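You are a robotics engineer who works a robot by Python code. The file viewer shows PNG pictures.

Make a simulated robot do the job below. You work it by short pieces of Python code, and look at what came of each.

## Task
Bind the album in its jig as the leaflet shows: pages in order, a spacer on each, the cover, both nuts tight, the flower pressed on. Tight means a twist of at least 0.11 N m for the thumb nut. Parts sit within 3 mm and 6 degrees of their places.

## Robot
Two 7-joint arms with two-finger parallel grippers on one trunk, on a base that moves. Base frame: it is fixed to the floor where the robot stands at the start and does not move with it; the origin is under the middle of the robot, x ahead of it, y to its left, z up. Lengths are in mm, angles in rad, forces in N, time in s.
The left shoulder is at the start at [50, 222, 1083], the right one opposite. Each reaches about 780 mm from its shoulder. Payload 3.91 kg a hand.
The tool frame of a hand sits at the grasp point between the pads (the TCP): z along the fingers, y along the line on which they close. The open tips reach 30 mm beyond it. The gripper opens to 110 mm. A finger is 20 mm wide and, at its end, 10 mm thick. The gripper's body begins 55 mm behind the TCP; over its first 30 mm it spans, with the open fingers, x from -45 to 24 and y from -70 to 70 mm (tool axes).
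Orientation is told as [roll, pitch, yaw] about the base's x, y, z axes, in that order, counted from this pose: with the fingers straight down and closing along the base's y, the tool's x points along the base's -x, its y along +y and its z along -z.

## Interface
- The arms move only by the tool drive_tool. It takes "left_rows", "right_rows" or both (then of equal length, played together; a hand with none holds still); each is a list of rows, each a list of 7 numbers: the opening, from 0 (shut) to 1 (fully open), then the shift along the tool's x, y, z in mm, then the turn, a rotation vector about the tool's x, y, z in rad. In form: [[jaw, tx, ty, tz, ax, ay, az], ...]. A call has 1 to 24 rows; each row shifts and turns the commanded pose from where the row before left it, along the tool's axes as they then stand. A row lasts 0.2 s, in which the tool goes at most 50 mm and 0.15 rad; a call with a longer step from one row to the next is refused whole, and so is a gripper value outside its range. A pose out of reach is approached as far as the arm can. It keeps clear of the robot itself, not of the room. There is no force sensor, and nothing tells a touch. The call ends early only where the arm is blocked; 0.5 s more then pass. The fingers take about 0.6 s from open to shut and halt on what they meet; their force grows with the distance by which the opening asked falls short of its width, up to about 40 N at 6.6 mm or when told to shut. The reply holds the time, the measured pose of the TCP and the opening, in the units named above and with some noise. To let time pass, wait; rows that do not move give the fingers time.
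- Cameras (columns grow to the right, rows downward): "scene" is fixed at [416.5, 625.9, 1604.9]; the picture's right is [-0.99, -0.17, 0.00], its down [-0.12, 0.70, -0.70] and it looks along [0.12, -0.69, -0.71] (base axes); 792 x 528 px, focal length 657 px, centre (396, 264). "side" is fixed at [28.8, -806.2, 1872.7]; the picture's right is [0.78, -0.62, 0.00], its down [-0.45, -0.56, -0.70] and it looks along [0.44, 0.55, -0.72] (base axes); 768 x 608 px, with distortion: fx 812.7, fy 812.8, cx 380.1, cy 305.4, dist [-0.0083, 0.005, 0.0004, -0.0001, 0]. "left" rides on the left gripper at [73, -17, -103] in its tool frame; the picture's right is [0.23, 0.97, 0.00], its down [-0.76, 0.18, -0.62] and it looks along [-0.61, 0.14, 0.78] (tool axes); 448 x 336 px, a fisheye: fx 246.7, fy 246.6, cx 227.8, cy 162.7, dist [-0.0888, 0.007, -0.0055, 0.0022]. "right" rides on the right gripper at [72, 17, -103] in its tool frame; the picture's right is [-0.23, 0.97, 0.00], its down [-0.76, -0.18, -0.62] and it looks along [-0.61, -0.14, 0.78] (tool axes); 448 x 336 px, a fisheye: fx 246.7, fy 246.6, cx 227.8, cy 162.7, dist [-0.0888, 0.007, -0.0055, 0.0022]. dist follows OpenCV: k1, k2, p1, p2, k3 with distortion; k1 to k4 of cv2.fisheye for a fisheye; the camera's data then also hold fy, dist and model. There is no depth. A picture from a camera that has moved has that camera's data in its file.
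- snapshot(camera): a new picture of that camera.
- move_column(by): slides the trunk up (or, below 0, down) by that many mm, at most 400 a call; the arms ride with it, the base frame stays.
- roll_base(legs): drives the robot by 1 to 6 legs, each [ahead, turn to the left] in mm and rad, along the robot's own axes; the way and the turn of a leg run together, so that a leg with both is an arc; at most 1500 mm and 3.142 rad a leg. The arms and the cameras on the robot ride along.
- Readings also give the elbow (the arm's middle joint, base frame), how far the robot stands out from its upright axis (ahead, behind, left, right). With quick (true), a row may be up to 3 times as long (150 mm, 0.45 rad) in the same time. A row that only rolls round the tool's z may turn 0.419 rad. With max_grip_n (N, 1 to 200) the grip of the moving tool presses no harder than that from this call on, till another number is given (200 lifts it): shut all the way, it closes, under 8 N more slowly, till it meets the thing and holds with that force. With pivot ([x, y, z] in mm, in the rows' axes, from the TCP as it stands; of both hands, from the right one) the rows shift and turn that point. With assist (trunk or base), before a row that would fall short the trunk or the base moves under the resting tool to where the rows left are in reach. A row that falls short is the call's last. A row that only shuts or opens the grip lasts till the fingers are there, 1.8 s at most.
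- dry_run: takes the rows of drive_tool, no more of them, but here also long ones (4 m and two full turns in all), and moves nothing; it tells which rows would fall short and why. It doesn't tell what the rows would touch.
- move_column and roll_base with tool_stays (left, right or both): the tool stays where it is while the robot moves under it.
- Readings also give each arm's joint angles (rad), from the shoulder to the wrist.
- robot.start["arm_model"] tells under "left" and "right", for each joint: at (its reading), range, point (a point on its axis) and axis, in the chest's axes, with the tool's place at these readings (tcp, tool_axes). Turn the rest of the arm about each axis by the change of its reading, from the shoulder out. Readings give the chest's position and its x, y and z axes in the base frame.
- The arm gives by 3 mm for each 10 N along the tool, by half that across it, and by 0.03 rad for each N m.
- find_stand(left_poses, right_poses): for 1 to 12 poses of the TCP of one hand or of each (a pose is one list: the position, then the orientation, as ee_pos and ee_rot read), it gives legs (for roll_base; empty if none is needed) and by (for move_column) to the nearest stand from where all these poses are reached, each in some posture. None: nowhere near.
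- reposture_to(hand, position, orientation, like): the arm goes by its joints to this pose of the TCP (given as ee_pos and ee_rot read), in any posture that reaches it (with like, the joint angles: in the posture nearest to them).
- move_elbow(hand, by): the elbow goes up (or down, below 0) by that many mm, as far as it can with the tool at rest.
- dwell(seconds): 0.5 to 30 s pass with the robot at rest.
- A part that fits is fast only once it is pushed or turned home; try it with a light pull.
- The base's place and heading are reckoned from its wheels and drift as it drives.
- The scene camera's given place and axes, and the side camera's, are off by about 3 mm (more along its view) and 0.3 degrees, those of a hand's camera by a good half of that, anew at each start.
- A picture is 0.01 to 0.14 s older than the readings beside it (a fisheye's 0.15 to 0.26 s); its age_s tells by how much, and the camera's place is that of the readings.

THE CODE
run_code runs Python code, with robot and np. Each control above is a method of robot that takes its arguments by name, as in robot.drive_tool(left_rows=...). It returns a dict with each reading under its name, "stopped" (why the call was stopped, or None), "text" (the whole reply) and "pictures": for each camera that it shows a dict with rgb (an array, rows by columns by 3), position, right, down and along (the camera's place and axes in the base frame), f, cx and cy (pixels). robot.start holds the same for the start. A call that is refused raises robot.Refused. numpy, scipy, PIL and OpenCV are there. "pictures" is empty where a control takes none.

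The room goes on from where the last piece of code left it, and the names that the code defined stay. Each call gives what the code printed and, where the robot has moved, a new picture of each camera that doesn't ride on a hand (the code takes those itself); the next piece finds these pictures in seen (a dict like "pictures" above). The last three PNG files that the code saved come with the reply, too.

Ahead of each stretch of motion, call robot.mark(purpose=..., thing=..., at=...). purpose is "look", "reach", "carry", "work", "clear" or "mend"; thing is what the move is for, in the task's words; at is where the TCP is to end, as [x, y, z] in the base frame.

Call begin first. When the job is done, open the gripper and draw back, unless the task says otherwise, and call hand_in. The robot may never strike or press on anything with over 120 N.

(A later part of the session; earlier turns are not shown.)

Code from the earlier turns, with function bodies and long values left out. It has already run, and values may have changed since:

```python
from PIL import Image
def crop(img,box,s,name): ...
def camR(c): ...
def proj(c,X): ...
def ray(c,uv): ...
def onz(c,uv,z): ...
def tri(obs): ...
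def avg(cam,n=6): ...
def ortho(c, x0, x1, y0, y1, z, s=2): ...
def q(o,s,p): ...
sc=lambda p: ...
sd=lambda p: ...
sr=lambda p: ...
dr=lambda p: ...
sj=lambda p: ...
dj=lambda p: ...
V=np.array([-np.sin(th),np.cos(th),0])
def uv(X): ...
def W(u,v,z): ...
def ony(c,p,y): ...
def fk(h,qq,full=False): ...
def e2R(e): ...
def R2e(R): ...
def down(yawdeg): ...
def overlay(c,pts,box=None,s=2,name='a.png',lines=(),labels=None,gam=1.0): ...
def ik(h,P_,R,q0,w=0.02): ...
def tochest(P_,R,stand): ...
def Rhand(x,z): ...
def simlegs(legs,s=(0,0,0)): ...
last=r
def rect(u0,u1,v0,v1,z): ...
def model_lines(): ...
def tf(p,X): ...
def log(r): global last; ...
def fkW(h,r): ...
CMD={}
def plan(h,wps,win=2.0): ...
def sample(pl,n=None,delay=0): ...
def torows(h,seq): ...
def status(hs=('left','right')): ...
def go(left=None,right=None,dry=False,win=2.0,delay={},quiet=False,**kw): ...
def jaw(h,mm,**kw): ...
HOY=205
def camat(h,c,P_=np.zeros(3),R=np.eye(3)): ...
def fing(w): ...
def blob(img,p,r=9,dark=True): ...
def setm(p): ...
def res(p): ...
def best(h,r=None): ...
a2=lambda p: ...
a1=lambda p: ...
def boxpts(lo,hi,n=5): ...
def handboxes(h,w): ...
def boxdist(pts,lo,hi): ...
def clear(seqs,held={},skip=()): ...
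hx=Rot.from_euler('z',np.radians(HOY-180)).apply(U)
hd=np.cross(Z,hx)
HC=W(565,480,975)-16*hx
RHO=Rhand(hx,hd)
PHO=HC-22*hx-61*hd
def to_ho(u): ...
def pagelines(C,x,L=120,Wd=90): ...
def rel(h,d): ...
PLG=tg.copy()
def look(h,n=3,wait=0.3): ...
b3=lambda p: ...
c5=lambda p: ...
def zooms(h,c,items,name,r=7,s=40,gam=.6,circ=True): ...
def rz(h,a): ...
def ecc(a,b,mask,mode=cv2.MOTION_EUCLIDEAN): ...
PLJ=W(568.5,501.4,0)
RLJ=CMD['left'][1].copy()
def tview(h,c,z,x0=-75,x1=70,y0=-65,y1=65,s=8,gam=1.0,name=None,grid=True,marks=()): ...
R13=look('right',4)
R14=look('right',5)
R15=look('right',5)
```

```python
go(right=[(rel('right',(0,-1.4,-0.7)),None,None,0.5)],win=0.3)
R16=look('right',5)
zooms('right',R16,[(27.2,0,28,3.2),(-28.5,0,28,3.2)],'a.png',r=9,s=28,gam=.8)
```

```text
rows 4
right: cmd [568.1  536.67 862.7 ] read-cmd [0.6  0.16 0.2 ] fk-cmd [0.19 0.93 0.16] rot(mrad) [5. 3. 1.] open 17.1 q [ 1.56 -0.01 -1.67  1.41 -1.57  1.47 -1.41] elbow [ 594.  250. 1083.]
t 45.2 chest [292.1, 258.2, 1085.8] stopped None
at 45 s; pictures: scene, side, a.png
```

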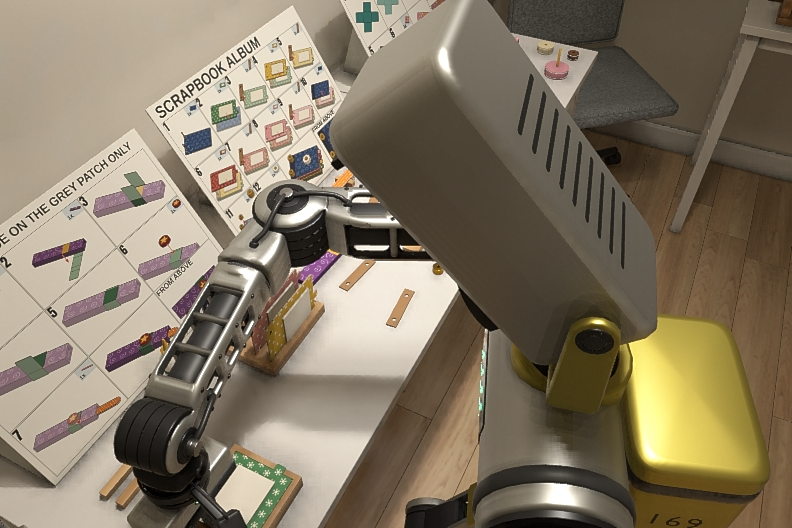

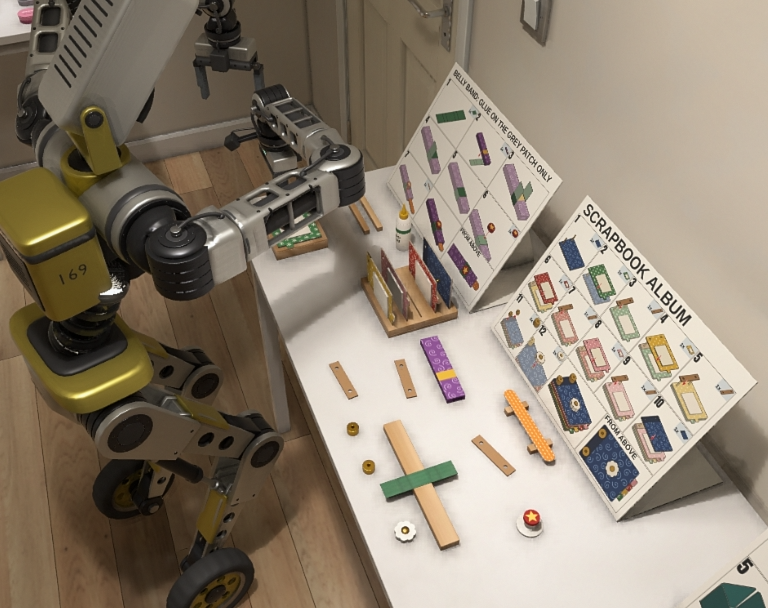

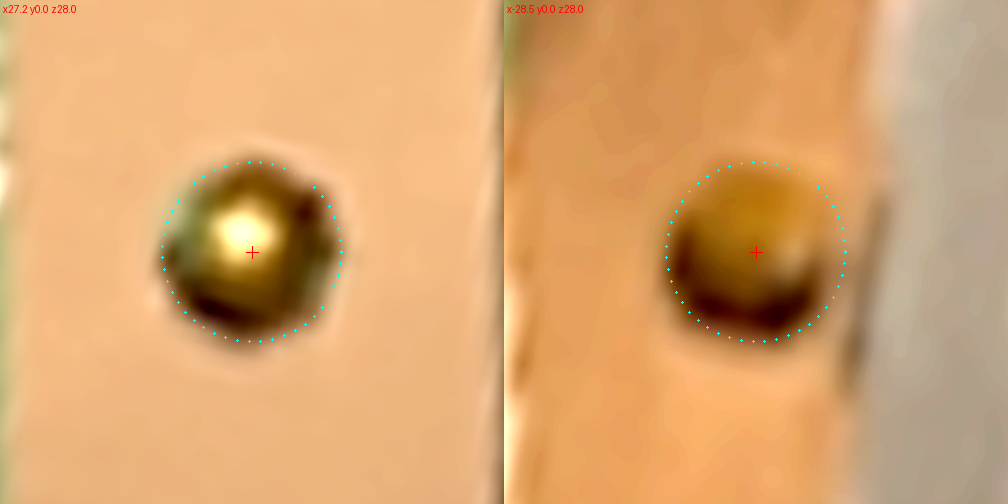

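```python
robot.mark(purpose='carry',thing='spacer',at=[float(x) for x in W(568,537,836)])
go(right=[(rel('right',(0.2,0.1,6)),None,None,3)],win=0.6)
R17=look('right',3)
zooms('right',R17,[(27.2,0,28,3.2),(-28.5,0,28,3.2)],'a.png',r=9,s=28,gam=.8)
```

```text
rows 3
right: cmd [567.9  536.77 856.7 ] read-cmd [0.13 1.21 0.8 ] fk-cmd [0.56 1.3  0.58] rot(mrad) [4. 4. 1.] open 17.1 q [ 1.55 -0.01 -1.67  1.4  -1.57  1.46 -1.41] elbow [ 596.  253. 1076.]
t 46.1 chest [292.0, 258.1, 1085.8] stopped None
at 46 s; pictures: scene, side, a.png
```

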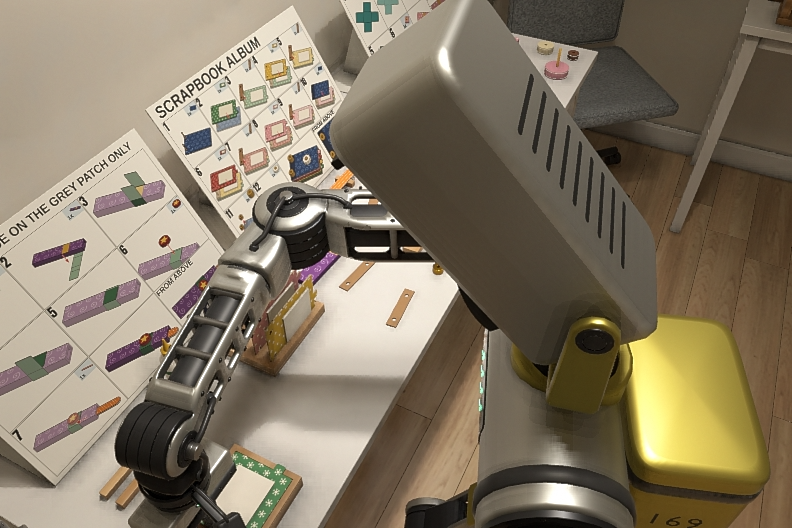

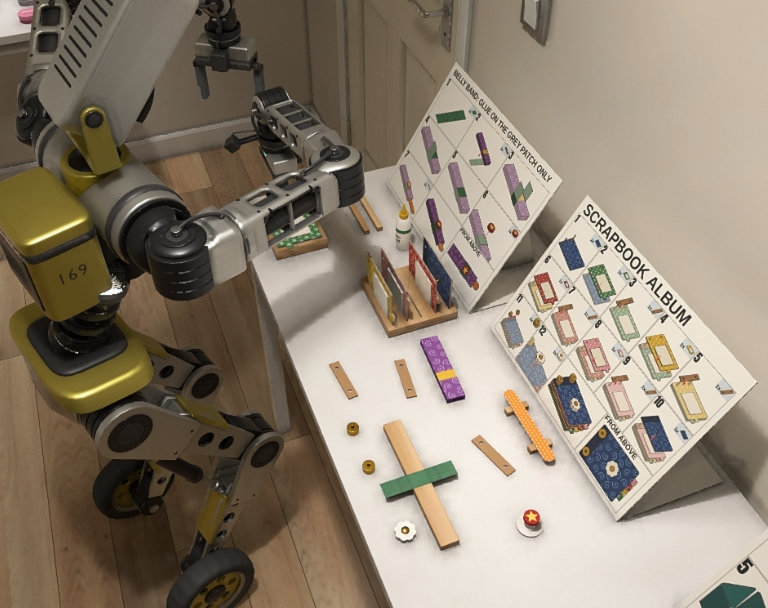

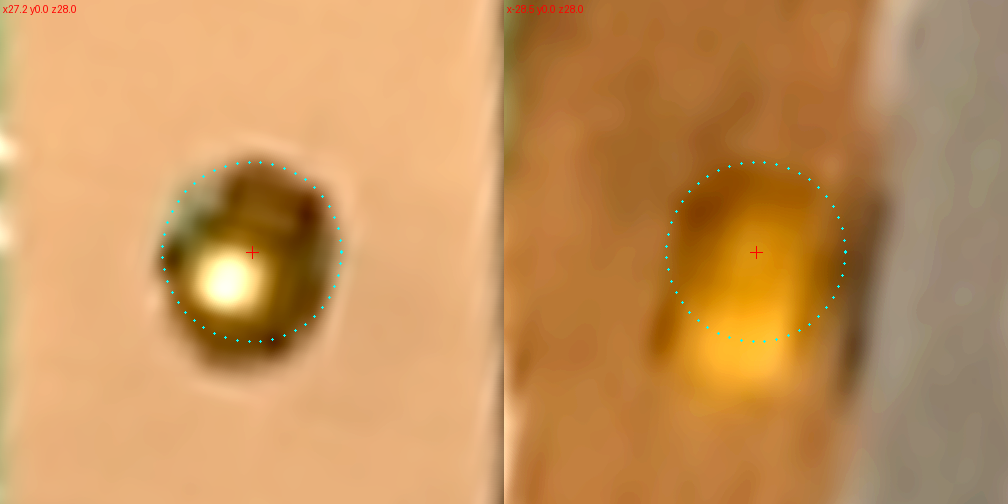

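```python
PRJ=W(567.9,536.7,0); RRJ=CMD['right'][1].copy()
go(right=[(PRJ+[0,0,842],None,None,7),(PRJ+[0,0,835.8],None,None,4)],win=1.2)
R18=look('right',3)
robot.mark(purpose='clear',thing='spacer',at=[float(x) for x in PRJ+[0,0,890]])
jaw('right',25)
R19=look('right',3)
Image.fromarray(np.hstack([tview('right',c,28,-60,60,-45,30,8,.8) for c in (R18,R19)])).save('a.png')
```

```text
rows 5
right: cmd [567.9 536.7 835.8] read-cmd [ 1.12 -0.92  2.1 ] fk-cmd [0.65 0.69 1.96] rot(mrad) [ 7.  4. -1.] open 17.1 q [ 1.52 -0.01 -1.7   1.4  -1.6   1.43 -1.41] elbow [ 596.  253. 1070.]
t 47.4 chest [292.0, 258.1, 1085.9] stopped None
right: cmd [567.9 536.7 835.8] read-cmd [-0.1  -0.36  1.7 ] fk-cmd [-0.35  0.63  0.98] rot(mrad) [-2.  3. -0.] open 25.2 q [ 1.52 -0.02 -1.7   1.39 -1.6   1.43 -1.41] elbow [ 594.  253. 1064.]
t 48.0 chest [292.0, 258.1, 1085.8] stopped None
at 48 s; pictures: scene, side, a.png
```

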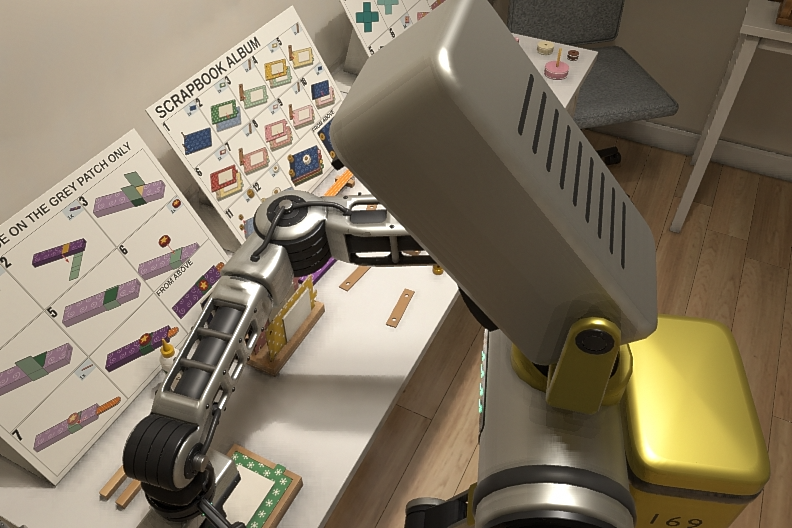

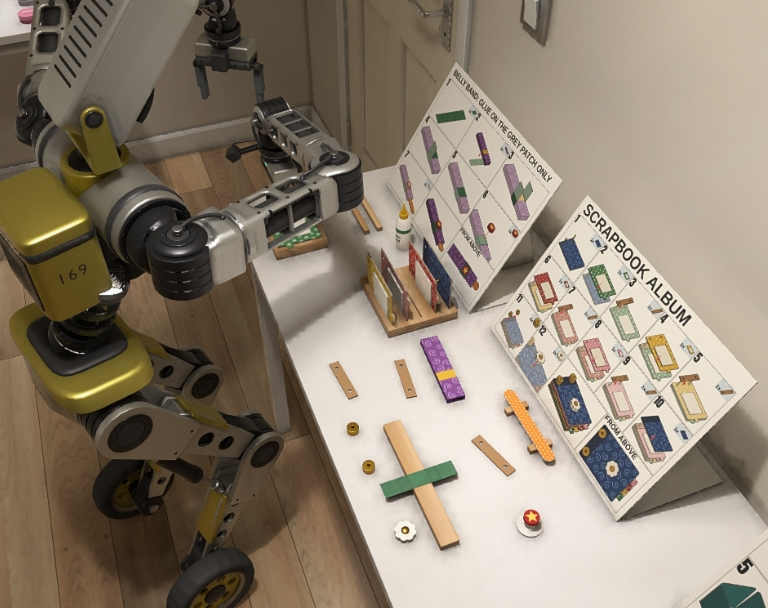

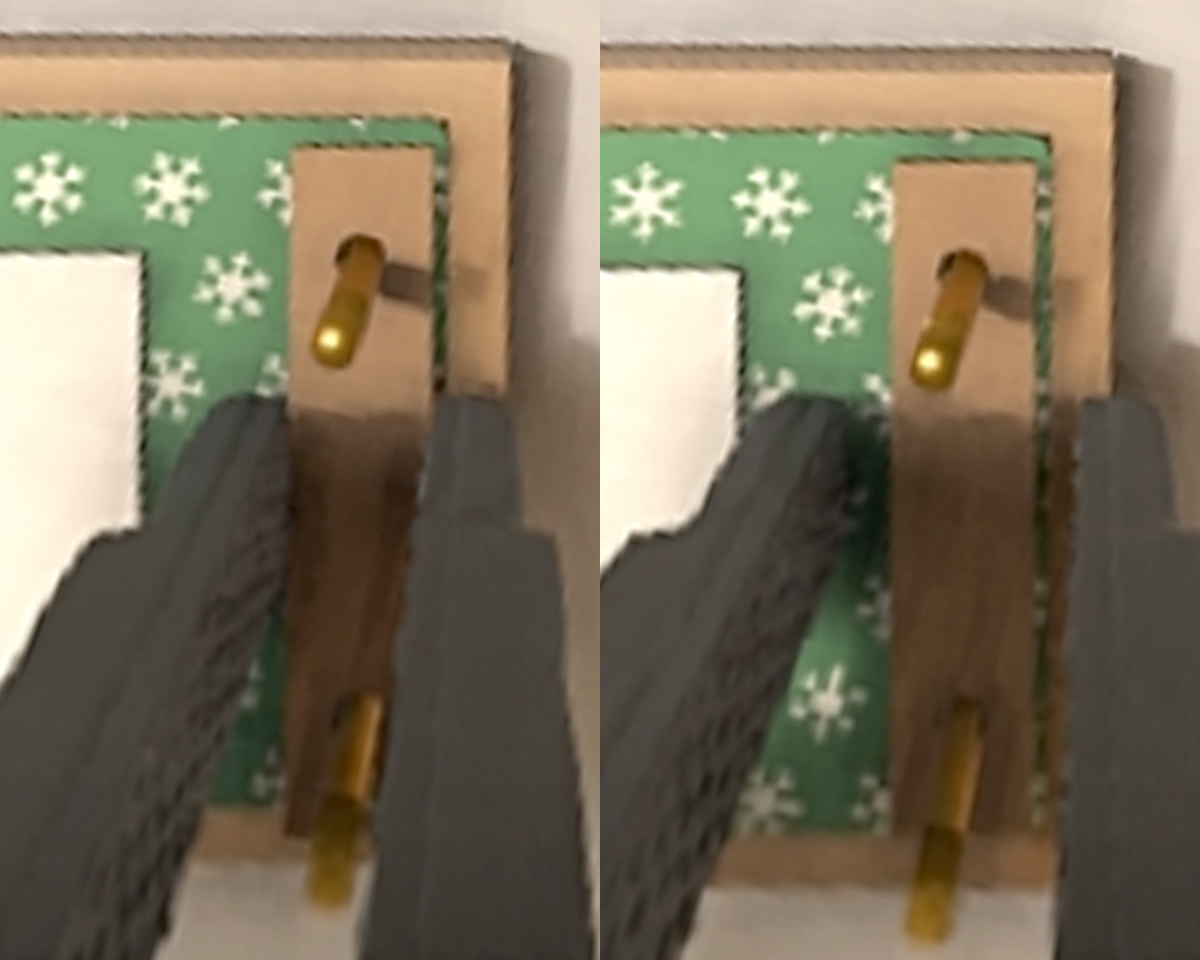

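```python
LHO=(PLG+[0,0,36]+0.7*hd,down(HOY))
def to_rack(u,v,yaw=-90.4):
    p=CMD['right'][0].copy()
    Rw=[(np.r_[p[:2],878],None,None,22),(W(590,440,940),down(-30),20,42,0.145),(W(u,v,945),down(yaw),20,42,0.145),(W(u,v,925),None,20,16)]
    Lw=[(LHO[0],LHO[1],110,32)]
    return Rw,Lw
Rw,Lw=to_rack(655.3,193)
sq=go(left=Lw,right=Rw,dry=True,delay={'left':6}); clear(sq,skip=('table','jig','posts'))
robot.mark(purpose='reach',thing='yellow page',at=[float(x) for x in W(655.3,193,889.5)])
go(left=Lw,right=Rw,delay={'left':6})
R20=look('right',3)
tview('right',R20,925-873.5,-60,90,-45,45,7,.8,'a.png')
```

```text
rows 17
every row is in reach
{('right', 'f-', 'rack'): (21, 16), ('right', 'f+', 'rack'): (21, 16)}
rows 17
left: cmd [ 566.61  476.56 1035.7 ] read-cmd [ 1.87 -2.96  0.3 ] fk-cmd [ 0.63 -0.68 -0.46] rot(mrad) [ 3. -1.  1.] open 108.5 q [ 2.23  0.29 -1.89  1.7  -0.95  1.42  1.37] elbow [ 382.  697. 1256.]
right: cmd [655.3 193.  925. ] read-cmd [-0.81  1.97  0.9 ] fk-cmd [-0.19  0.92  0.13] rot(mrad) [ 0.  3. -1.] open 20.5 q [ 1.74  1.14 -1.67  2.04 -1.48  1.59 -0.35] elbow [ 534.  -69. 1106.]
t 51.9 chest [292.4, 257.4, 1084.3] stopped None
at 52 s; pictures: scene, side, a.png
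```

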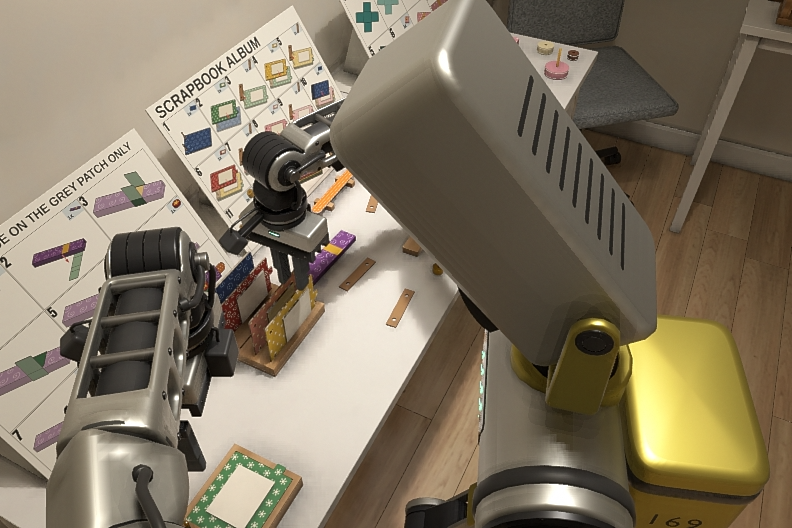

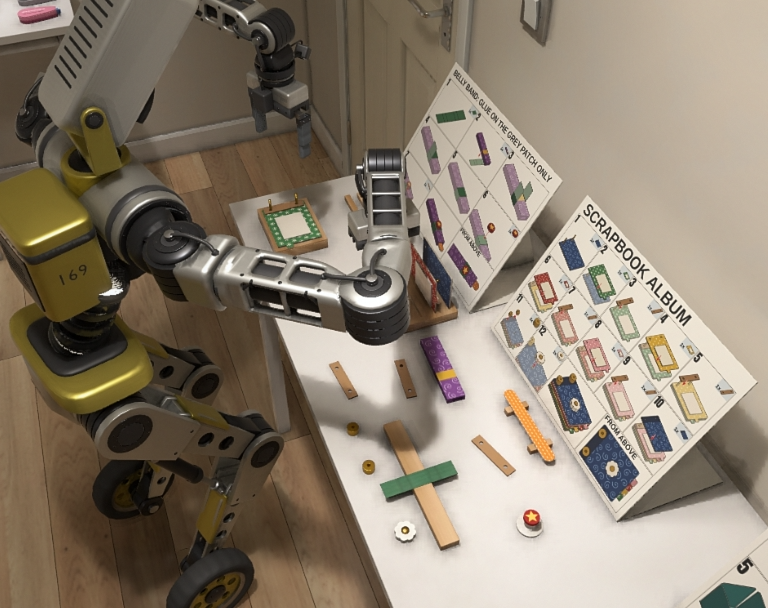

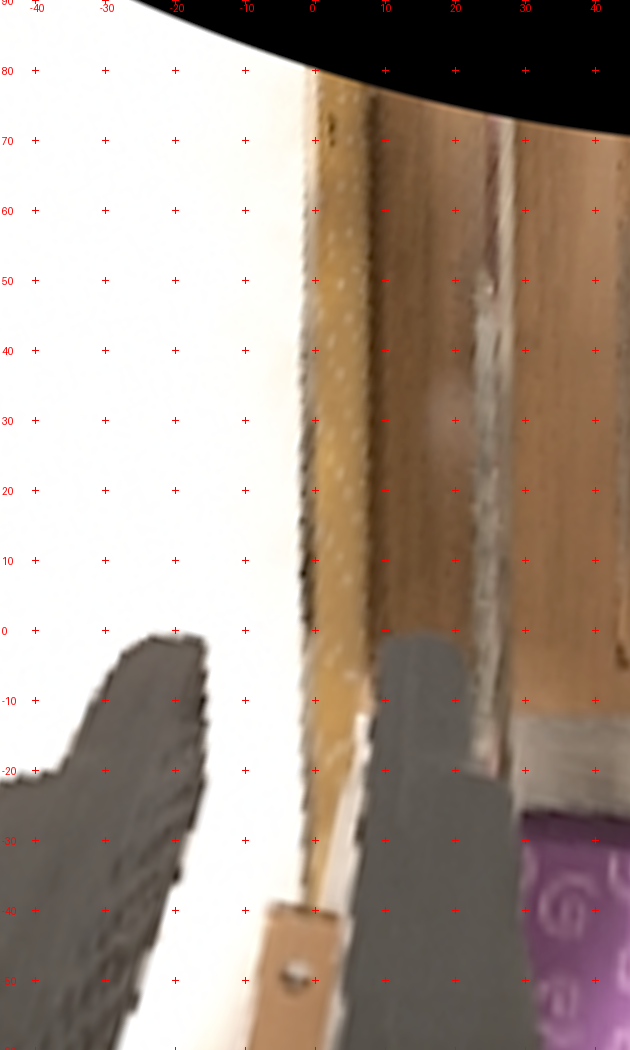

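```python
def pick_page(name,dy,dx=0,dth=0,top=873.5):
    p=rel('right',(dx,dy,0)); 
    robot.mark(purpose='reach',thing=name,at=[float(p[0]),float(p[1]),top+16])
    go(right=[(np.r_[p[:2],912],rz('right',dth),None,12),(np.r_[p[:2],top+16],None,None,12)],win=1.5)
    jaw('right',0,max_grip_n=200)
    assert 0.4<last['right_opening']<4.5
    robot.mark(purpose='carry',thing=name,at=[float(x) for x in PHO])
    go(right=[(np.r_[p[:2],912],None,0,14),(np.r_[p[:2],1008],None,0,38),(PHO+[0,0,-8]-15*hd,RHO,0,40,0.145),(PHO,RHO,0,15)])
    L=look('left',3);R=look('right',2,0)
    tview('left',L,CMD['left'][0][2]-974.5,-95,60,-60,65,7,.6,'a.png')
    overlay(camat('right',R,*CMD['right'][:2]),[],(100,20,260,140),6,'b.png',lines=pagelines(HC,hx)+[[CMD['left'][0]+CMD['left'][1]@np.array(p) for p in l] for l in fing(110)])
    return L,R
L12,R21=pick_page('yellow page',-0.9,dx=-0.5,dth=0.004)
```

```text
rows 5
right: cmd [654.4  192.51 889.5 ] read-cmd [-0.78 -1.15 -0.9 ] fk-cmd [ 0.19 -0.98 -0.5 ] rot(mrad) [-2.  4.  5.] open 20.5 q [ 1.67  1.15 -1.7   2.05 -1.55  1.52 -0.35] elbow [ 539.  -70. 1099.]
t 53.1 chest [292.4, 257.3, 1084.3] stopped None
right: cmd [654.4  192.51 889.5 ] read-cmd [-0.37 -1.13 -0.6 ] fk-cmd [ 0.46 -0.57 -0.49] rot(mrad) [0. 1. 3.] open 1.1 q [ 1.67  1.15 -1.7   2.05 -1.56  1.51 -0.35] elbow [ 539.  -70. 1099.]
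t 53.7 chest [292.4, 257.4, 1084.3] stopped None
rows 21
right: cmd [556.34 408.66 975.  ] read-cmd [ 0.27 -0.59  0.1 ] fk-cmd [ 0.06  0.58 -0.04] rot(mrad) [-3.  4. -3.] open 0.9 q [ 1.17  0.98 -1.46  2.01 -0.16  0.67 -0.17] elbow [ 551.  -38. 1013.]
t 58.2 chest [292.1, 257.3, 1082.2] stopped None
at 58 s; pictures: scene, side, a.png, b.png
```

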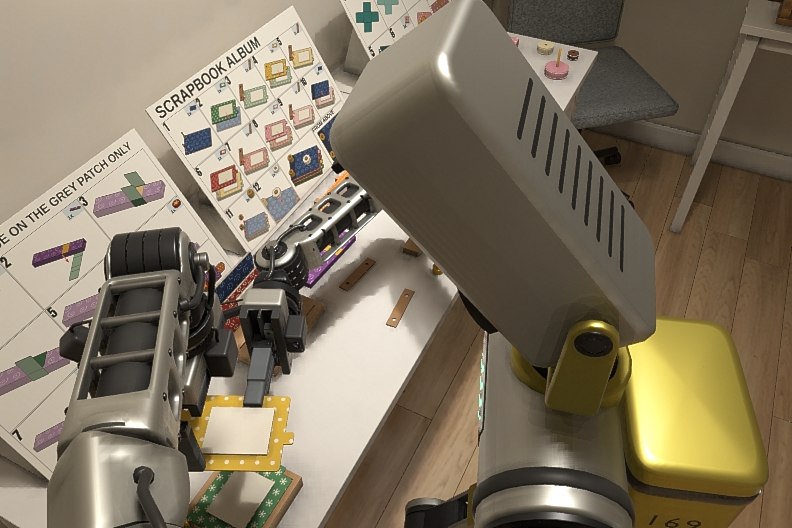

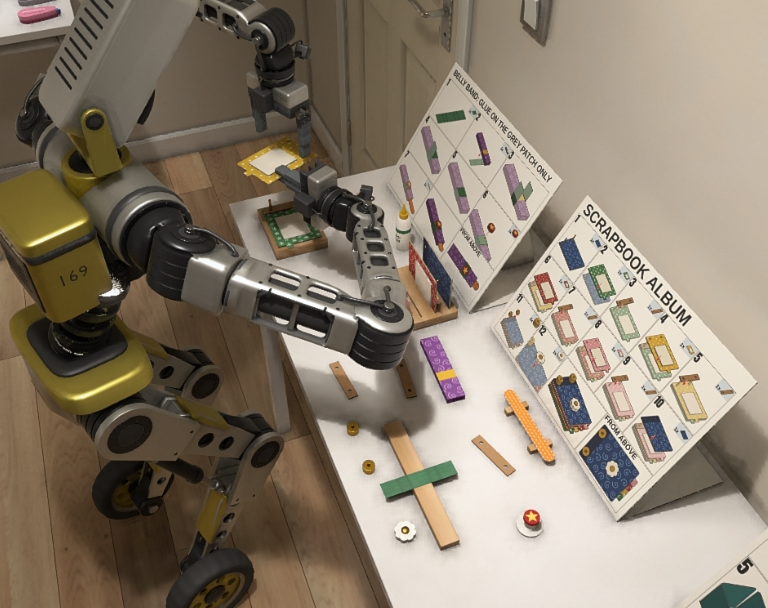

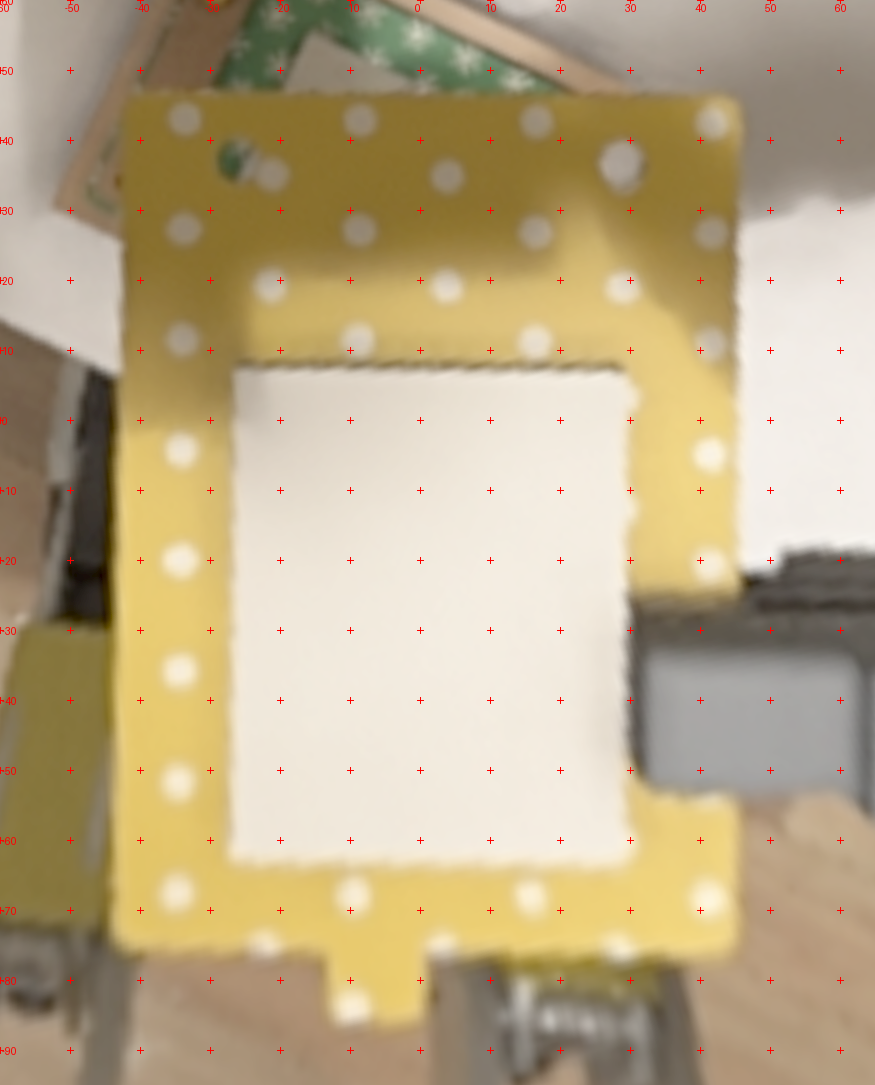

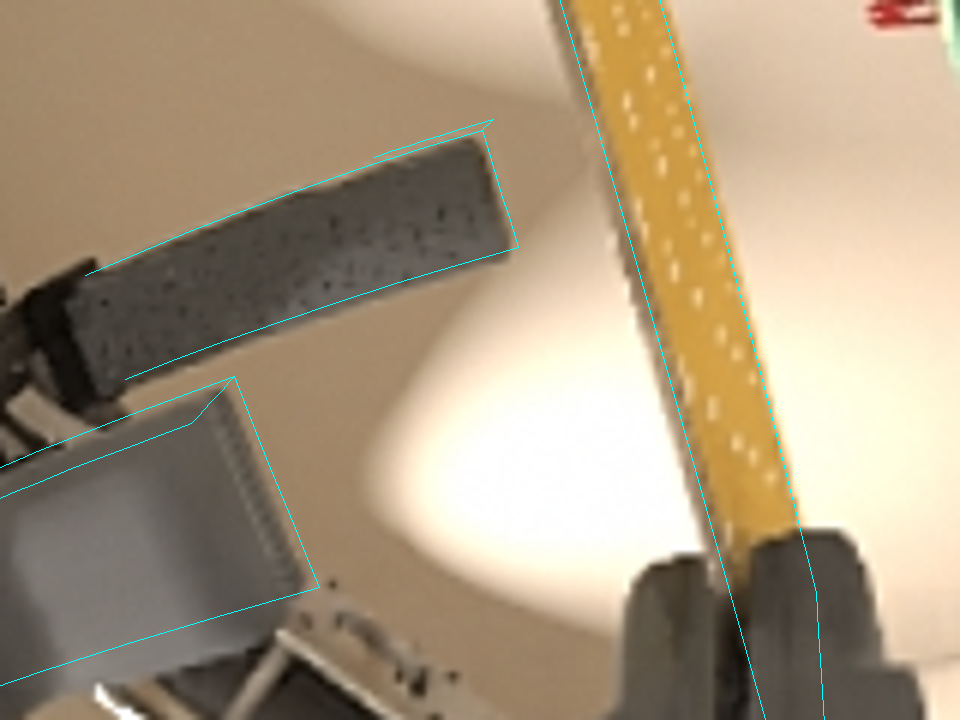

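```python
def take_over(name,dx,dy,dz,dth):
    tg=rel('left',(dx,dy,dz))
    robot.mark(purpose='reach',thing=name,at=[float(x) for x in tg])
    go(left=[(rel('left',(dx,dy,dz/2)),rz('left',dth),104,16),(tg,None,99,12)],win=1.5)
    jaw('left',0,max_grip_n=24)
    assert 86<last['left_opening']<93
    R=look('right',2); L=look('left',3,0)
    tview('left',L,25.2,-65,60,-65,65,6,.6,'a.png')
    overlay(camat('right',R,*CMD['right'][:2]),[],(130,10,290,140),5,'b.png')
    return L,R
L13,R22=take_over('yellow page',1.8,1.4,36,0.006)
def after_ho(sp,yaw,op=36):
    mid=W(min(sp[0],545),max(sp[1],250),935)
    Rw=[(PHO-45*hd,RHO,24,30),(mid,down(-90 if sp[1]>-100 else -100),op,42,0.145),(W(sp[0],sp[1],875),down(yaw),op,44),(W(sp[0],sp[1],848),None,op,20)]
    Lw=[(W(567,484,965),down(228),None,32),(PLJ+[0,0,885],RLJ,None,28),(PLJ+[0,0,865],RLJ,None,9)]
    return Rw,Lw
Rw,Lw=after_ho((534.6,80.8),-86.3)
sq=go(left=Lw,right=Rw,dry=True,delay={'left':8}); clear({h:s_[3:] for h,s_ in sq.items()},held={'left':((-88,-45,23),(45,45,27))},skip=('table','posts'))
```

```text
rows 5
left: cmd [568.83 476.05 999.7 ] read-cmd [ 1.37 -0.56 -0.4 ] fk-cmd [ 1.01  0.93 -1.2 ] rot(mrad) [-0.  1. -1.] open 98.8 q [ 2.19  0.28 -1.95  1.73 -1.    1.34  1.37] elbow [ 391.  693. 1246.]
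t 59.5 chest [291.4, 257.8, 1082.6] stopped None
left: cmd [568.83 476.05 999.7 ] read-cmd [ 1.13  1.25 -1.7 ] fk-cmd [ 0.95  1.55 -1.37] rot(mrad) [ 2.  1. -1.] open 88.8 q [ 2.19  0.29 -1.95  1.73 -1.    1.33  1.38] elbow [ 389.  698. 1244.]
t 60.3 chest [291.5, 257.9, 1082.6] stopped None
rows 22
right hand would fall short: row 18 (row 18: joint 4 at its end (1 is at the shoulder); short by 22.0 mm and 0.017 rad; another posture of the arm reaches the last pose; with assist the robot looks for a place from which the rows are in reach)
{}
at 60 s; pictures: scene, side, a.png, b.png
```

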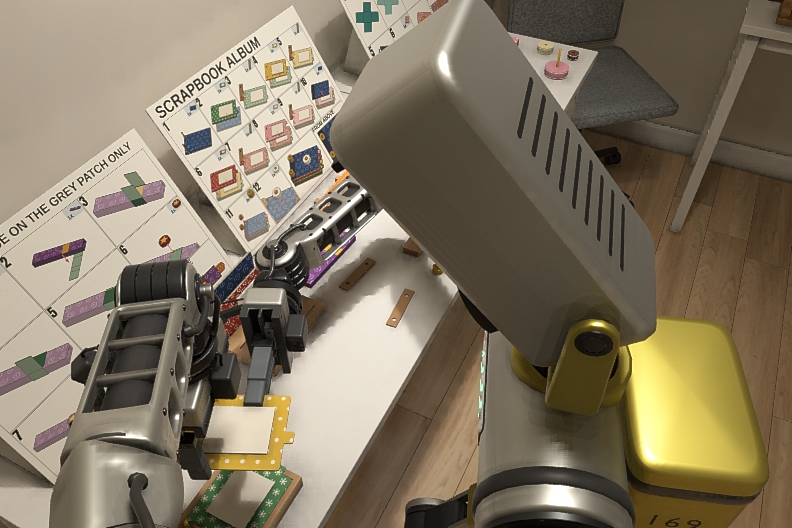

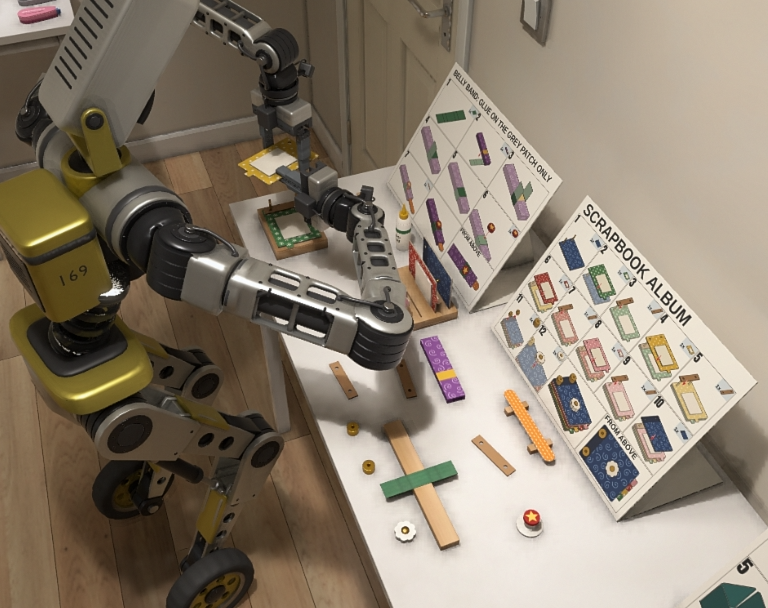

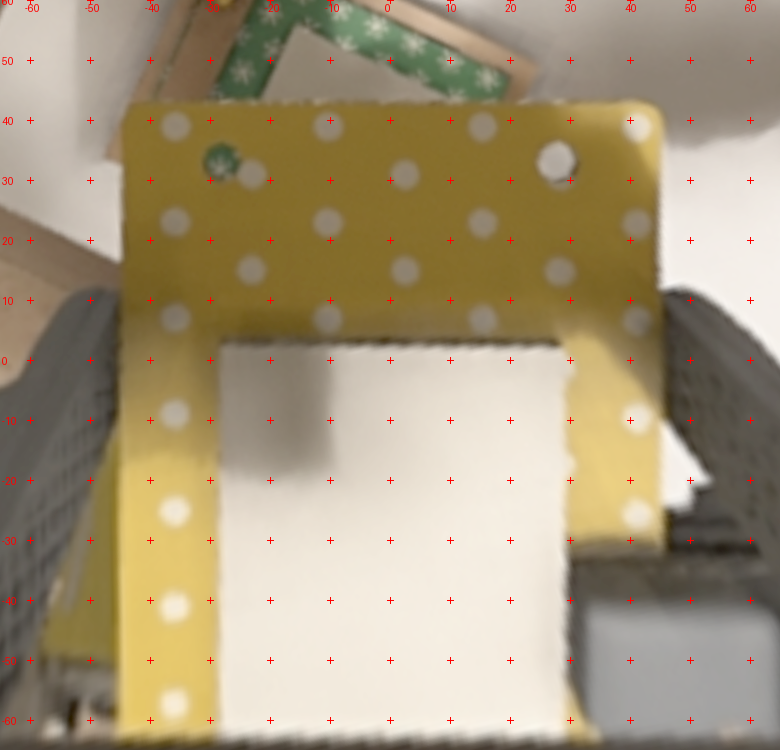

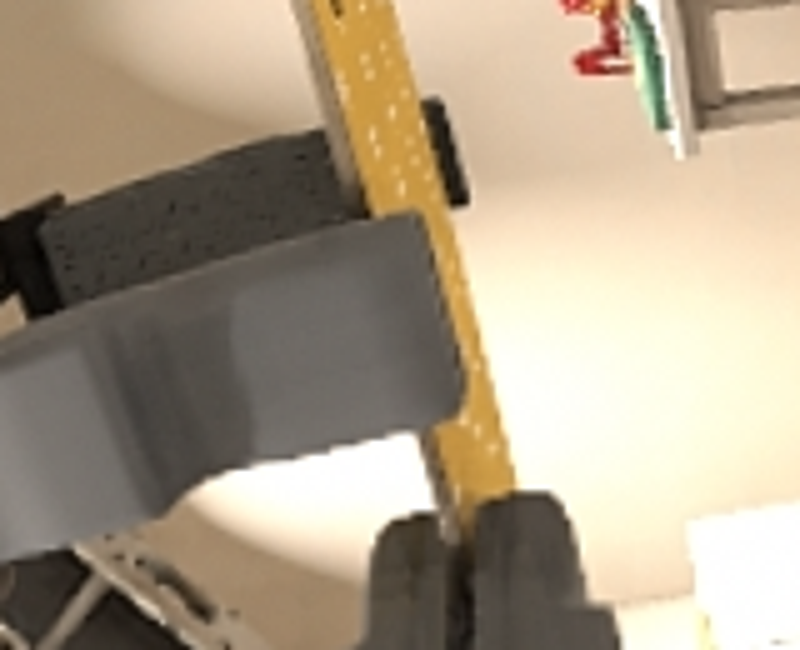

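```python
def after_ho(sp,yaw,op=34,dxh=0.0):
    Rw=[(PHO-45*hd,RHO,24,30),(W(585,245,945),down(-92),op,42,0.145),(W(sp[0],sp[1]+15,900),down(yaw),op,44),(W(sp[0],sp[1],848),None,op,26)]
    pj=PLJ+dxh*V
    Lw=[(W(567,484,965),down(228),None,32),(pj+[0,0,885],RLJ,None,28),(pj+[0,0,865],RLJ,None,9)]
    return Rw,Lw
Rw,Lw=after_ho((635,44),-98,dxh=1.8)
sq=go(left=Lw,right=Rw,dry=True,delay={'left':8}); clear({h:s_[3:] for h,s_ in sq.items()},held={'left':((-88,-45,23),(45,45,27))},skip=('table',))
zooms('left',L13,[(33.1,-28.1,25.2,3.1),(33.1,27.7,25.2,3.1)],'a.png')
```

```text
rows 23
every row is in reach
{('left', 'f-', 'posts'): (21, 19), ('left', 'f+', 'posts'): (21, 19), ('left', 'held', 'posts'): (4, 17), ('right', 'f+', 'rack'): (15, 14)}
at 60 s; pictures: scene, side, a.png
```

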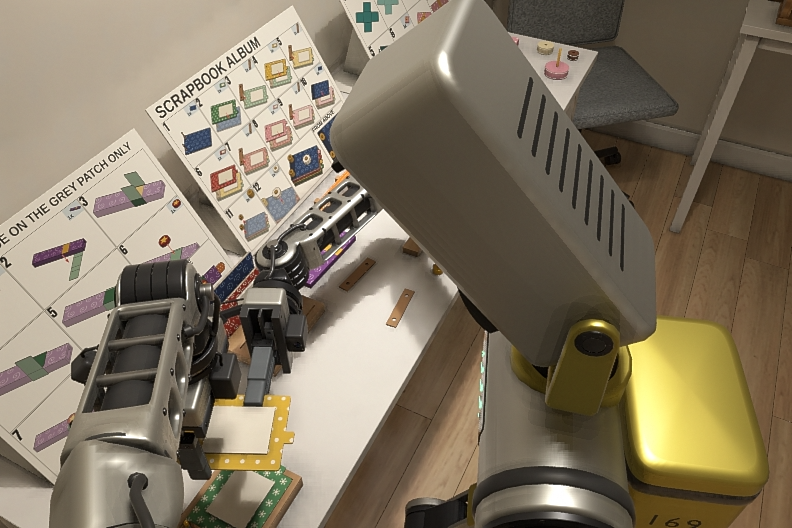

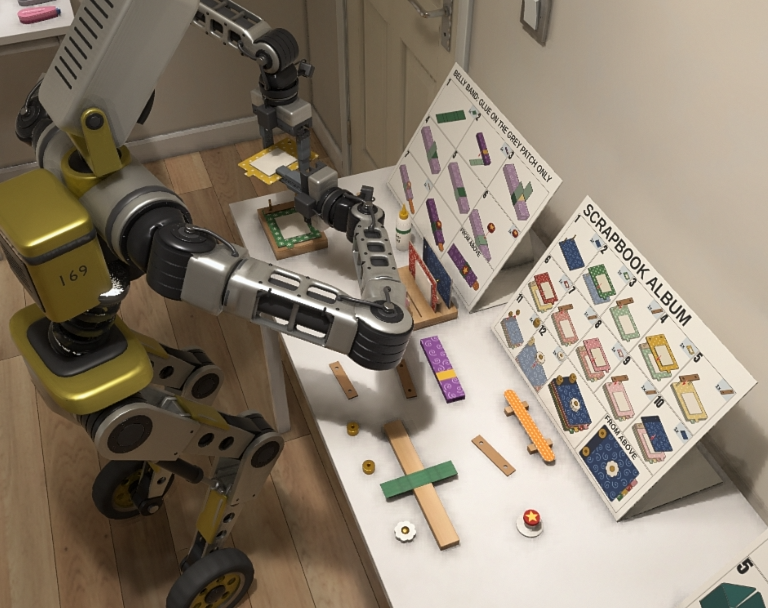

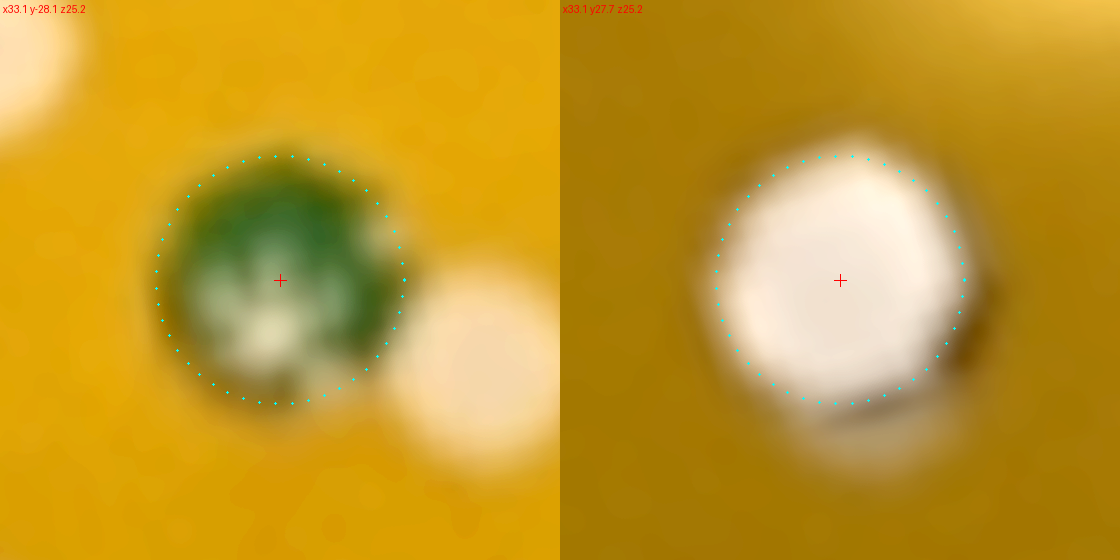

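```python
def after_ho(sp,yaw,op=34,dxh=0.0,zl=865):
    Rw=[(PHO-45*hd,RHO,24,30),(W(585,245,950),down(-92),op,42,0.145),(W(sp[0],sp[1]+15,920),down(yaw),op,46),(W(sp[0],sp[1],848),None,op,30)]
    pj=PLJ+dxh*V
    Lw=[(W(567,484,965),down(228),None,32),(pj+[0,0,885],RLJ,None,28),(pj+[0,0,zl],RLJ,None,9)]
    return Rw,Lw
def release_and_carry(name,Rw,Lw):
    robot.mark(purpose='clear',thing=name,at=[float(x) for x in PHO-45*hd])
    jaw('right',16)
    robot.mark(purpose='carry',thing=name,at=[float(x) for x in Lw[-1][0]])
    go(left=Lw,right=Rw,delay={'left':8})
def holeview(xh,ztip,zt=25.0):
    L=look('left',6)
    zooms('left',L,[(xh,-27.9,ztip,2.1),(xh,27.8,ztip,2.1),(xh,-27.9,zt,3.1),(xh,27.8,zt,3.1)],'a.png',r=6,s=34)
    tview('left',L,CMD['left'][0][2]-803,20,62,-60,60,9,.6,'b.png')
    return L
Rw,Lw=after_ho((635,44),-98,dxh=1.8)
release_and_carry('yellow page',Rw,Lw)
L14=holeview(33.2,30)
```

```text
right: cmd [556.34 408.66 975.  ] read-cmd [ 0.35 -0.15 -1.3 ] fk-cmd [-0.45  0.66 -1.57] rot(mrad) [ 2.  8. -7.] open 16.4 q [ 1.16  0.98 -1.46  2.01 -0.15  0.67 -0.18] elbow [ 553.  -38. 1010.]
t 60.9 chest [291.5, 257.8, 1082.6] stopped None
rows 23
left: cmd [568.5 503.2 865. ] read-cmd [ 0.87 -0.05 -1.2 ] fk-cmd [-0.65 -1.01  0.11] rot(mrad) [-2.  2.  1.] open 88.8 q [ 2.1   0.2  -2.3   1.82 -1.1   0.92  2.5 ] elbow [ 414.  683. 1223.]
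right: cmd [635.  44. 848.] read-cmd [-0.52 -1.44 -1.3 ] fk-cmd [-0.62 -2.04 -1.34] rot(mrad) [-1.  1.  2.] open 33.1 q [ 1.55  1.61 -1.72  2.08 -1.66  1.42 -0.64] elbow [ 420. -146. 1083.]
t 66.0 chest [291.1, 256.2, 1085.5] stopped None
at 66 s; pictures: scene, side, a.png, b.png
```

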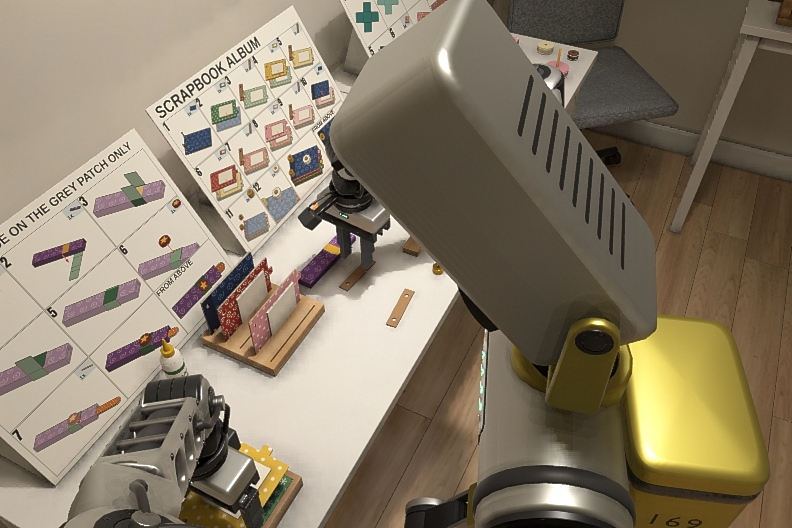

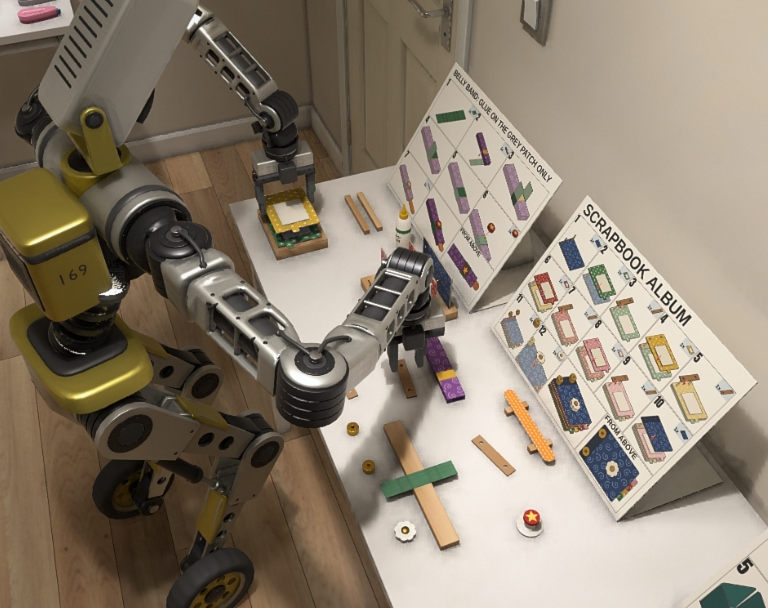

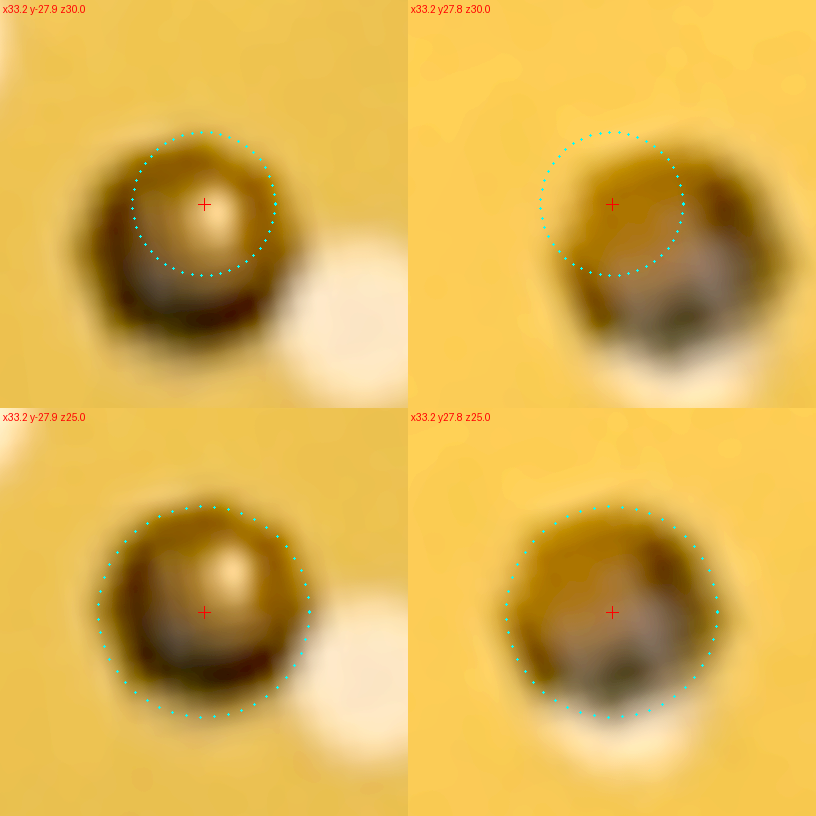

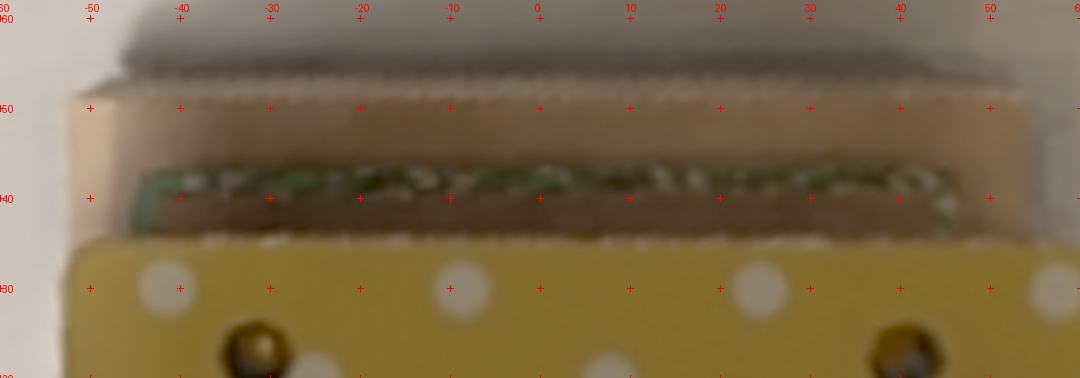

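```python
go(left=[(rel('left',(0.2,0.45,1.5)),None,None,2),(rel('left',(0.2,0.45,5.5)),None,None,2.5)],win=0.6)
L15=holeview(33.2,25)
```

```text
rows 3
left: cmd [568.95 503.39 859.5 ] read-cmd [ 0.45 -0.34 -0.7 ] fk-cmd [ 0.95 -0.8   0.12] rot(mrad) [-2.  2.  3.] open 88.8 q [ 2.09  0.2  -2.31  1.81 -1.11  0.91  2.5 ] elbow [ 417.  682. 1220.]
t 66.9 chest [291.1, 256.2, 1085.5] stopped None
at 67 s; pictures: scene, side, a.png, b.png
```

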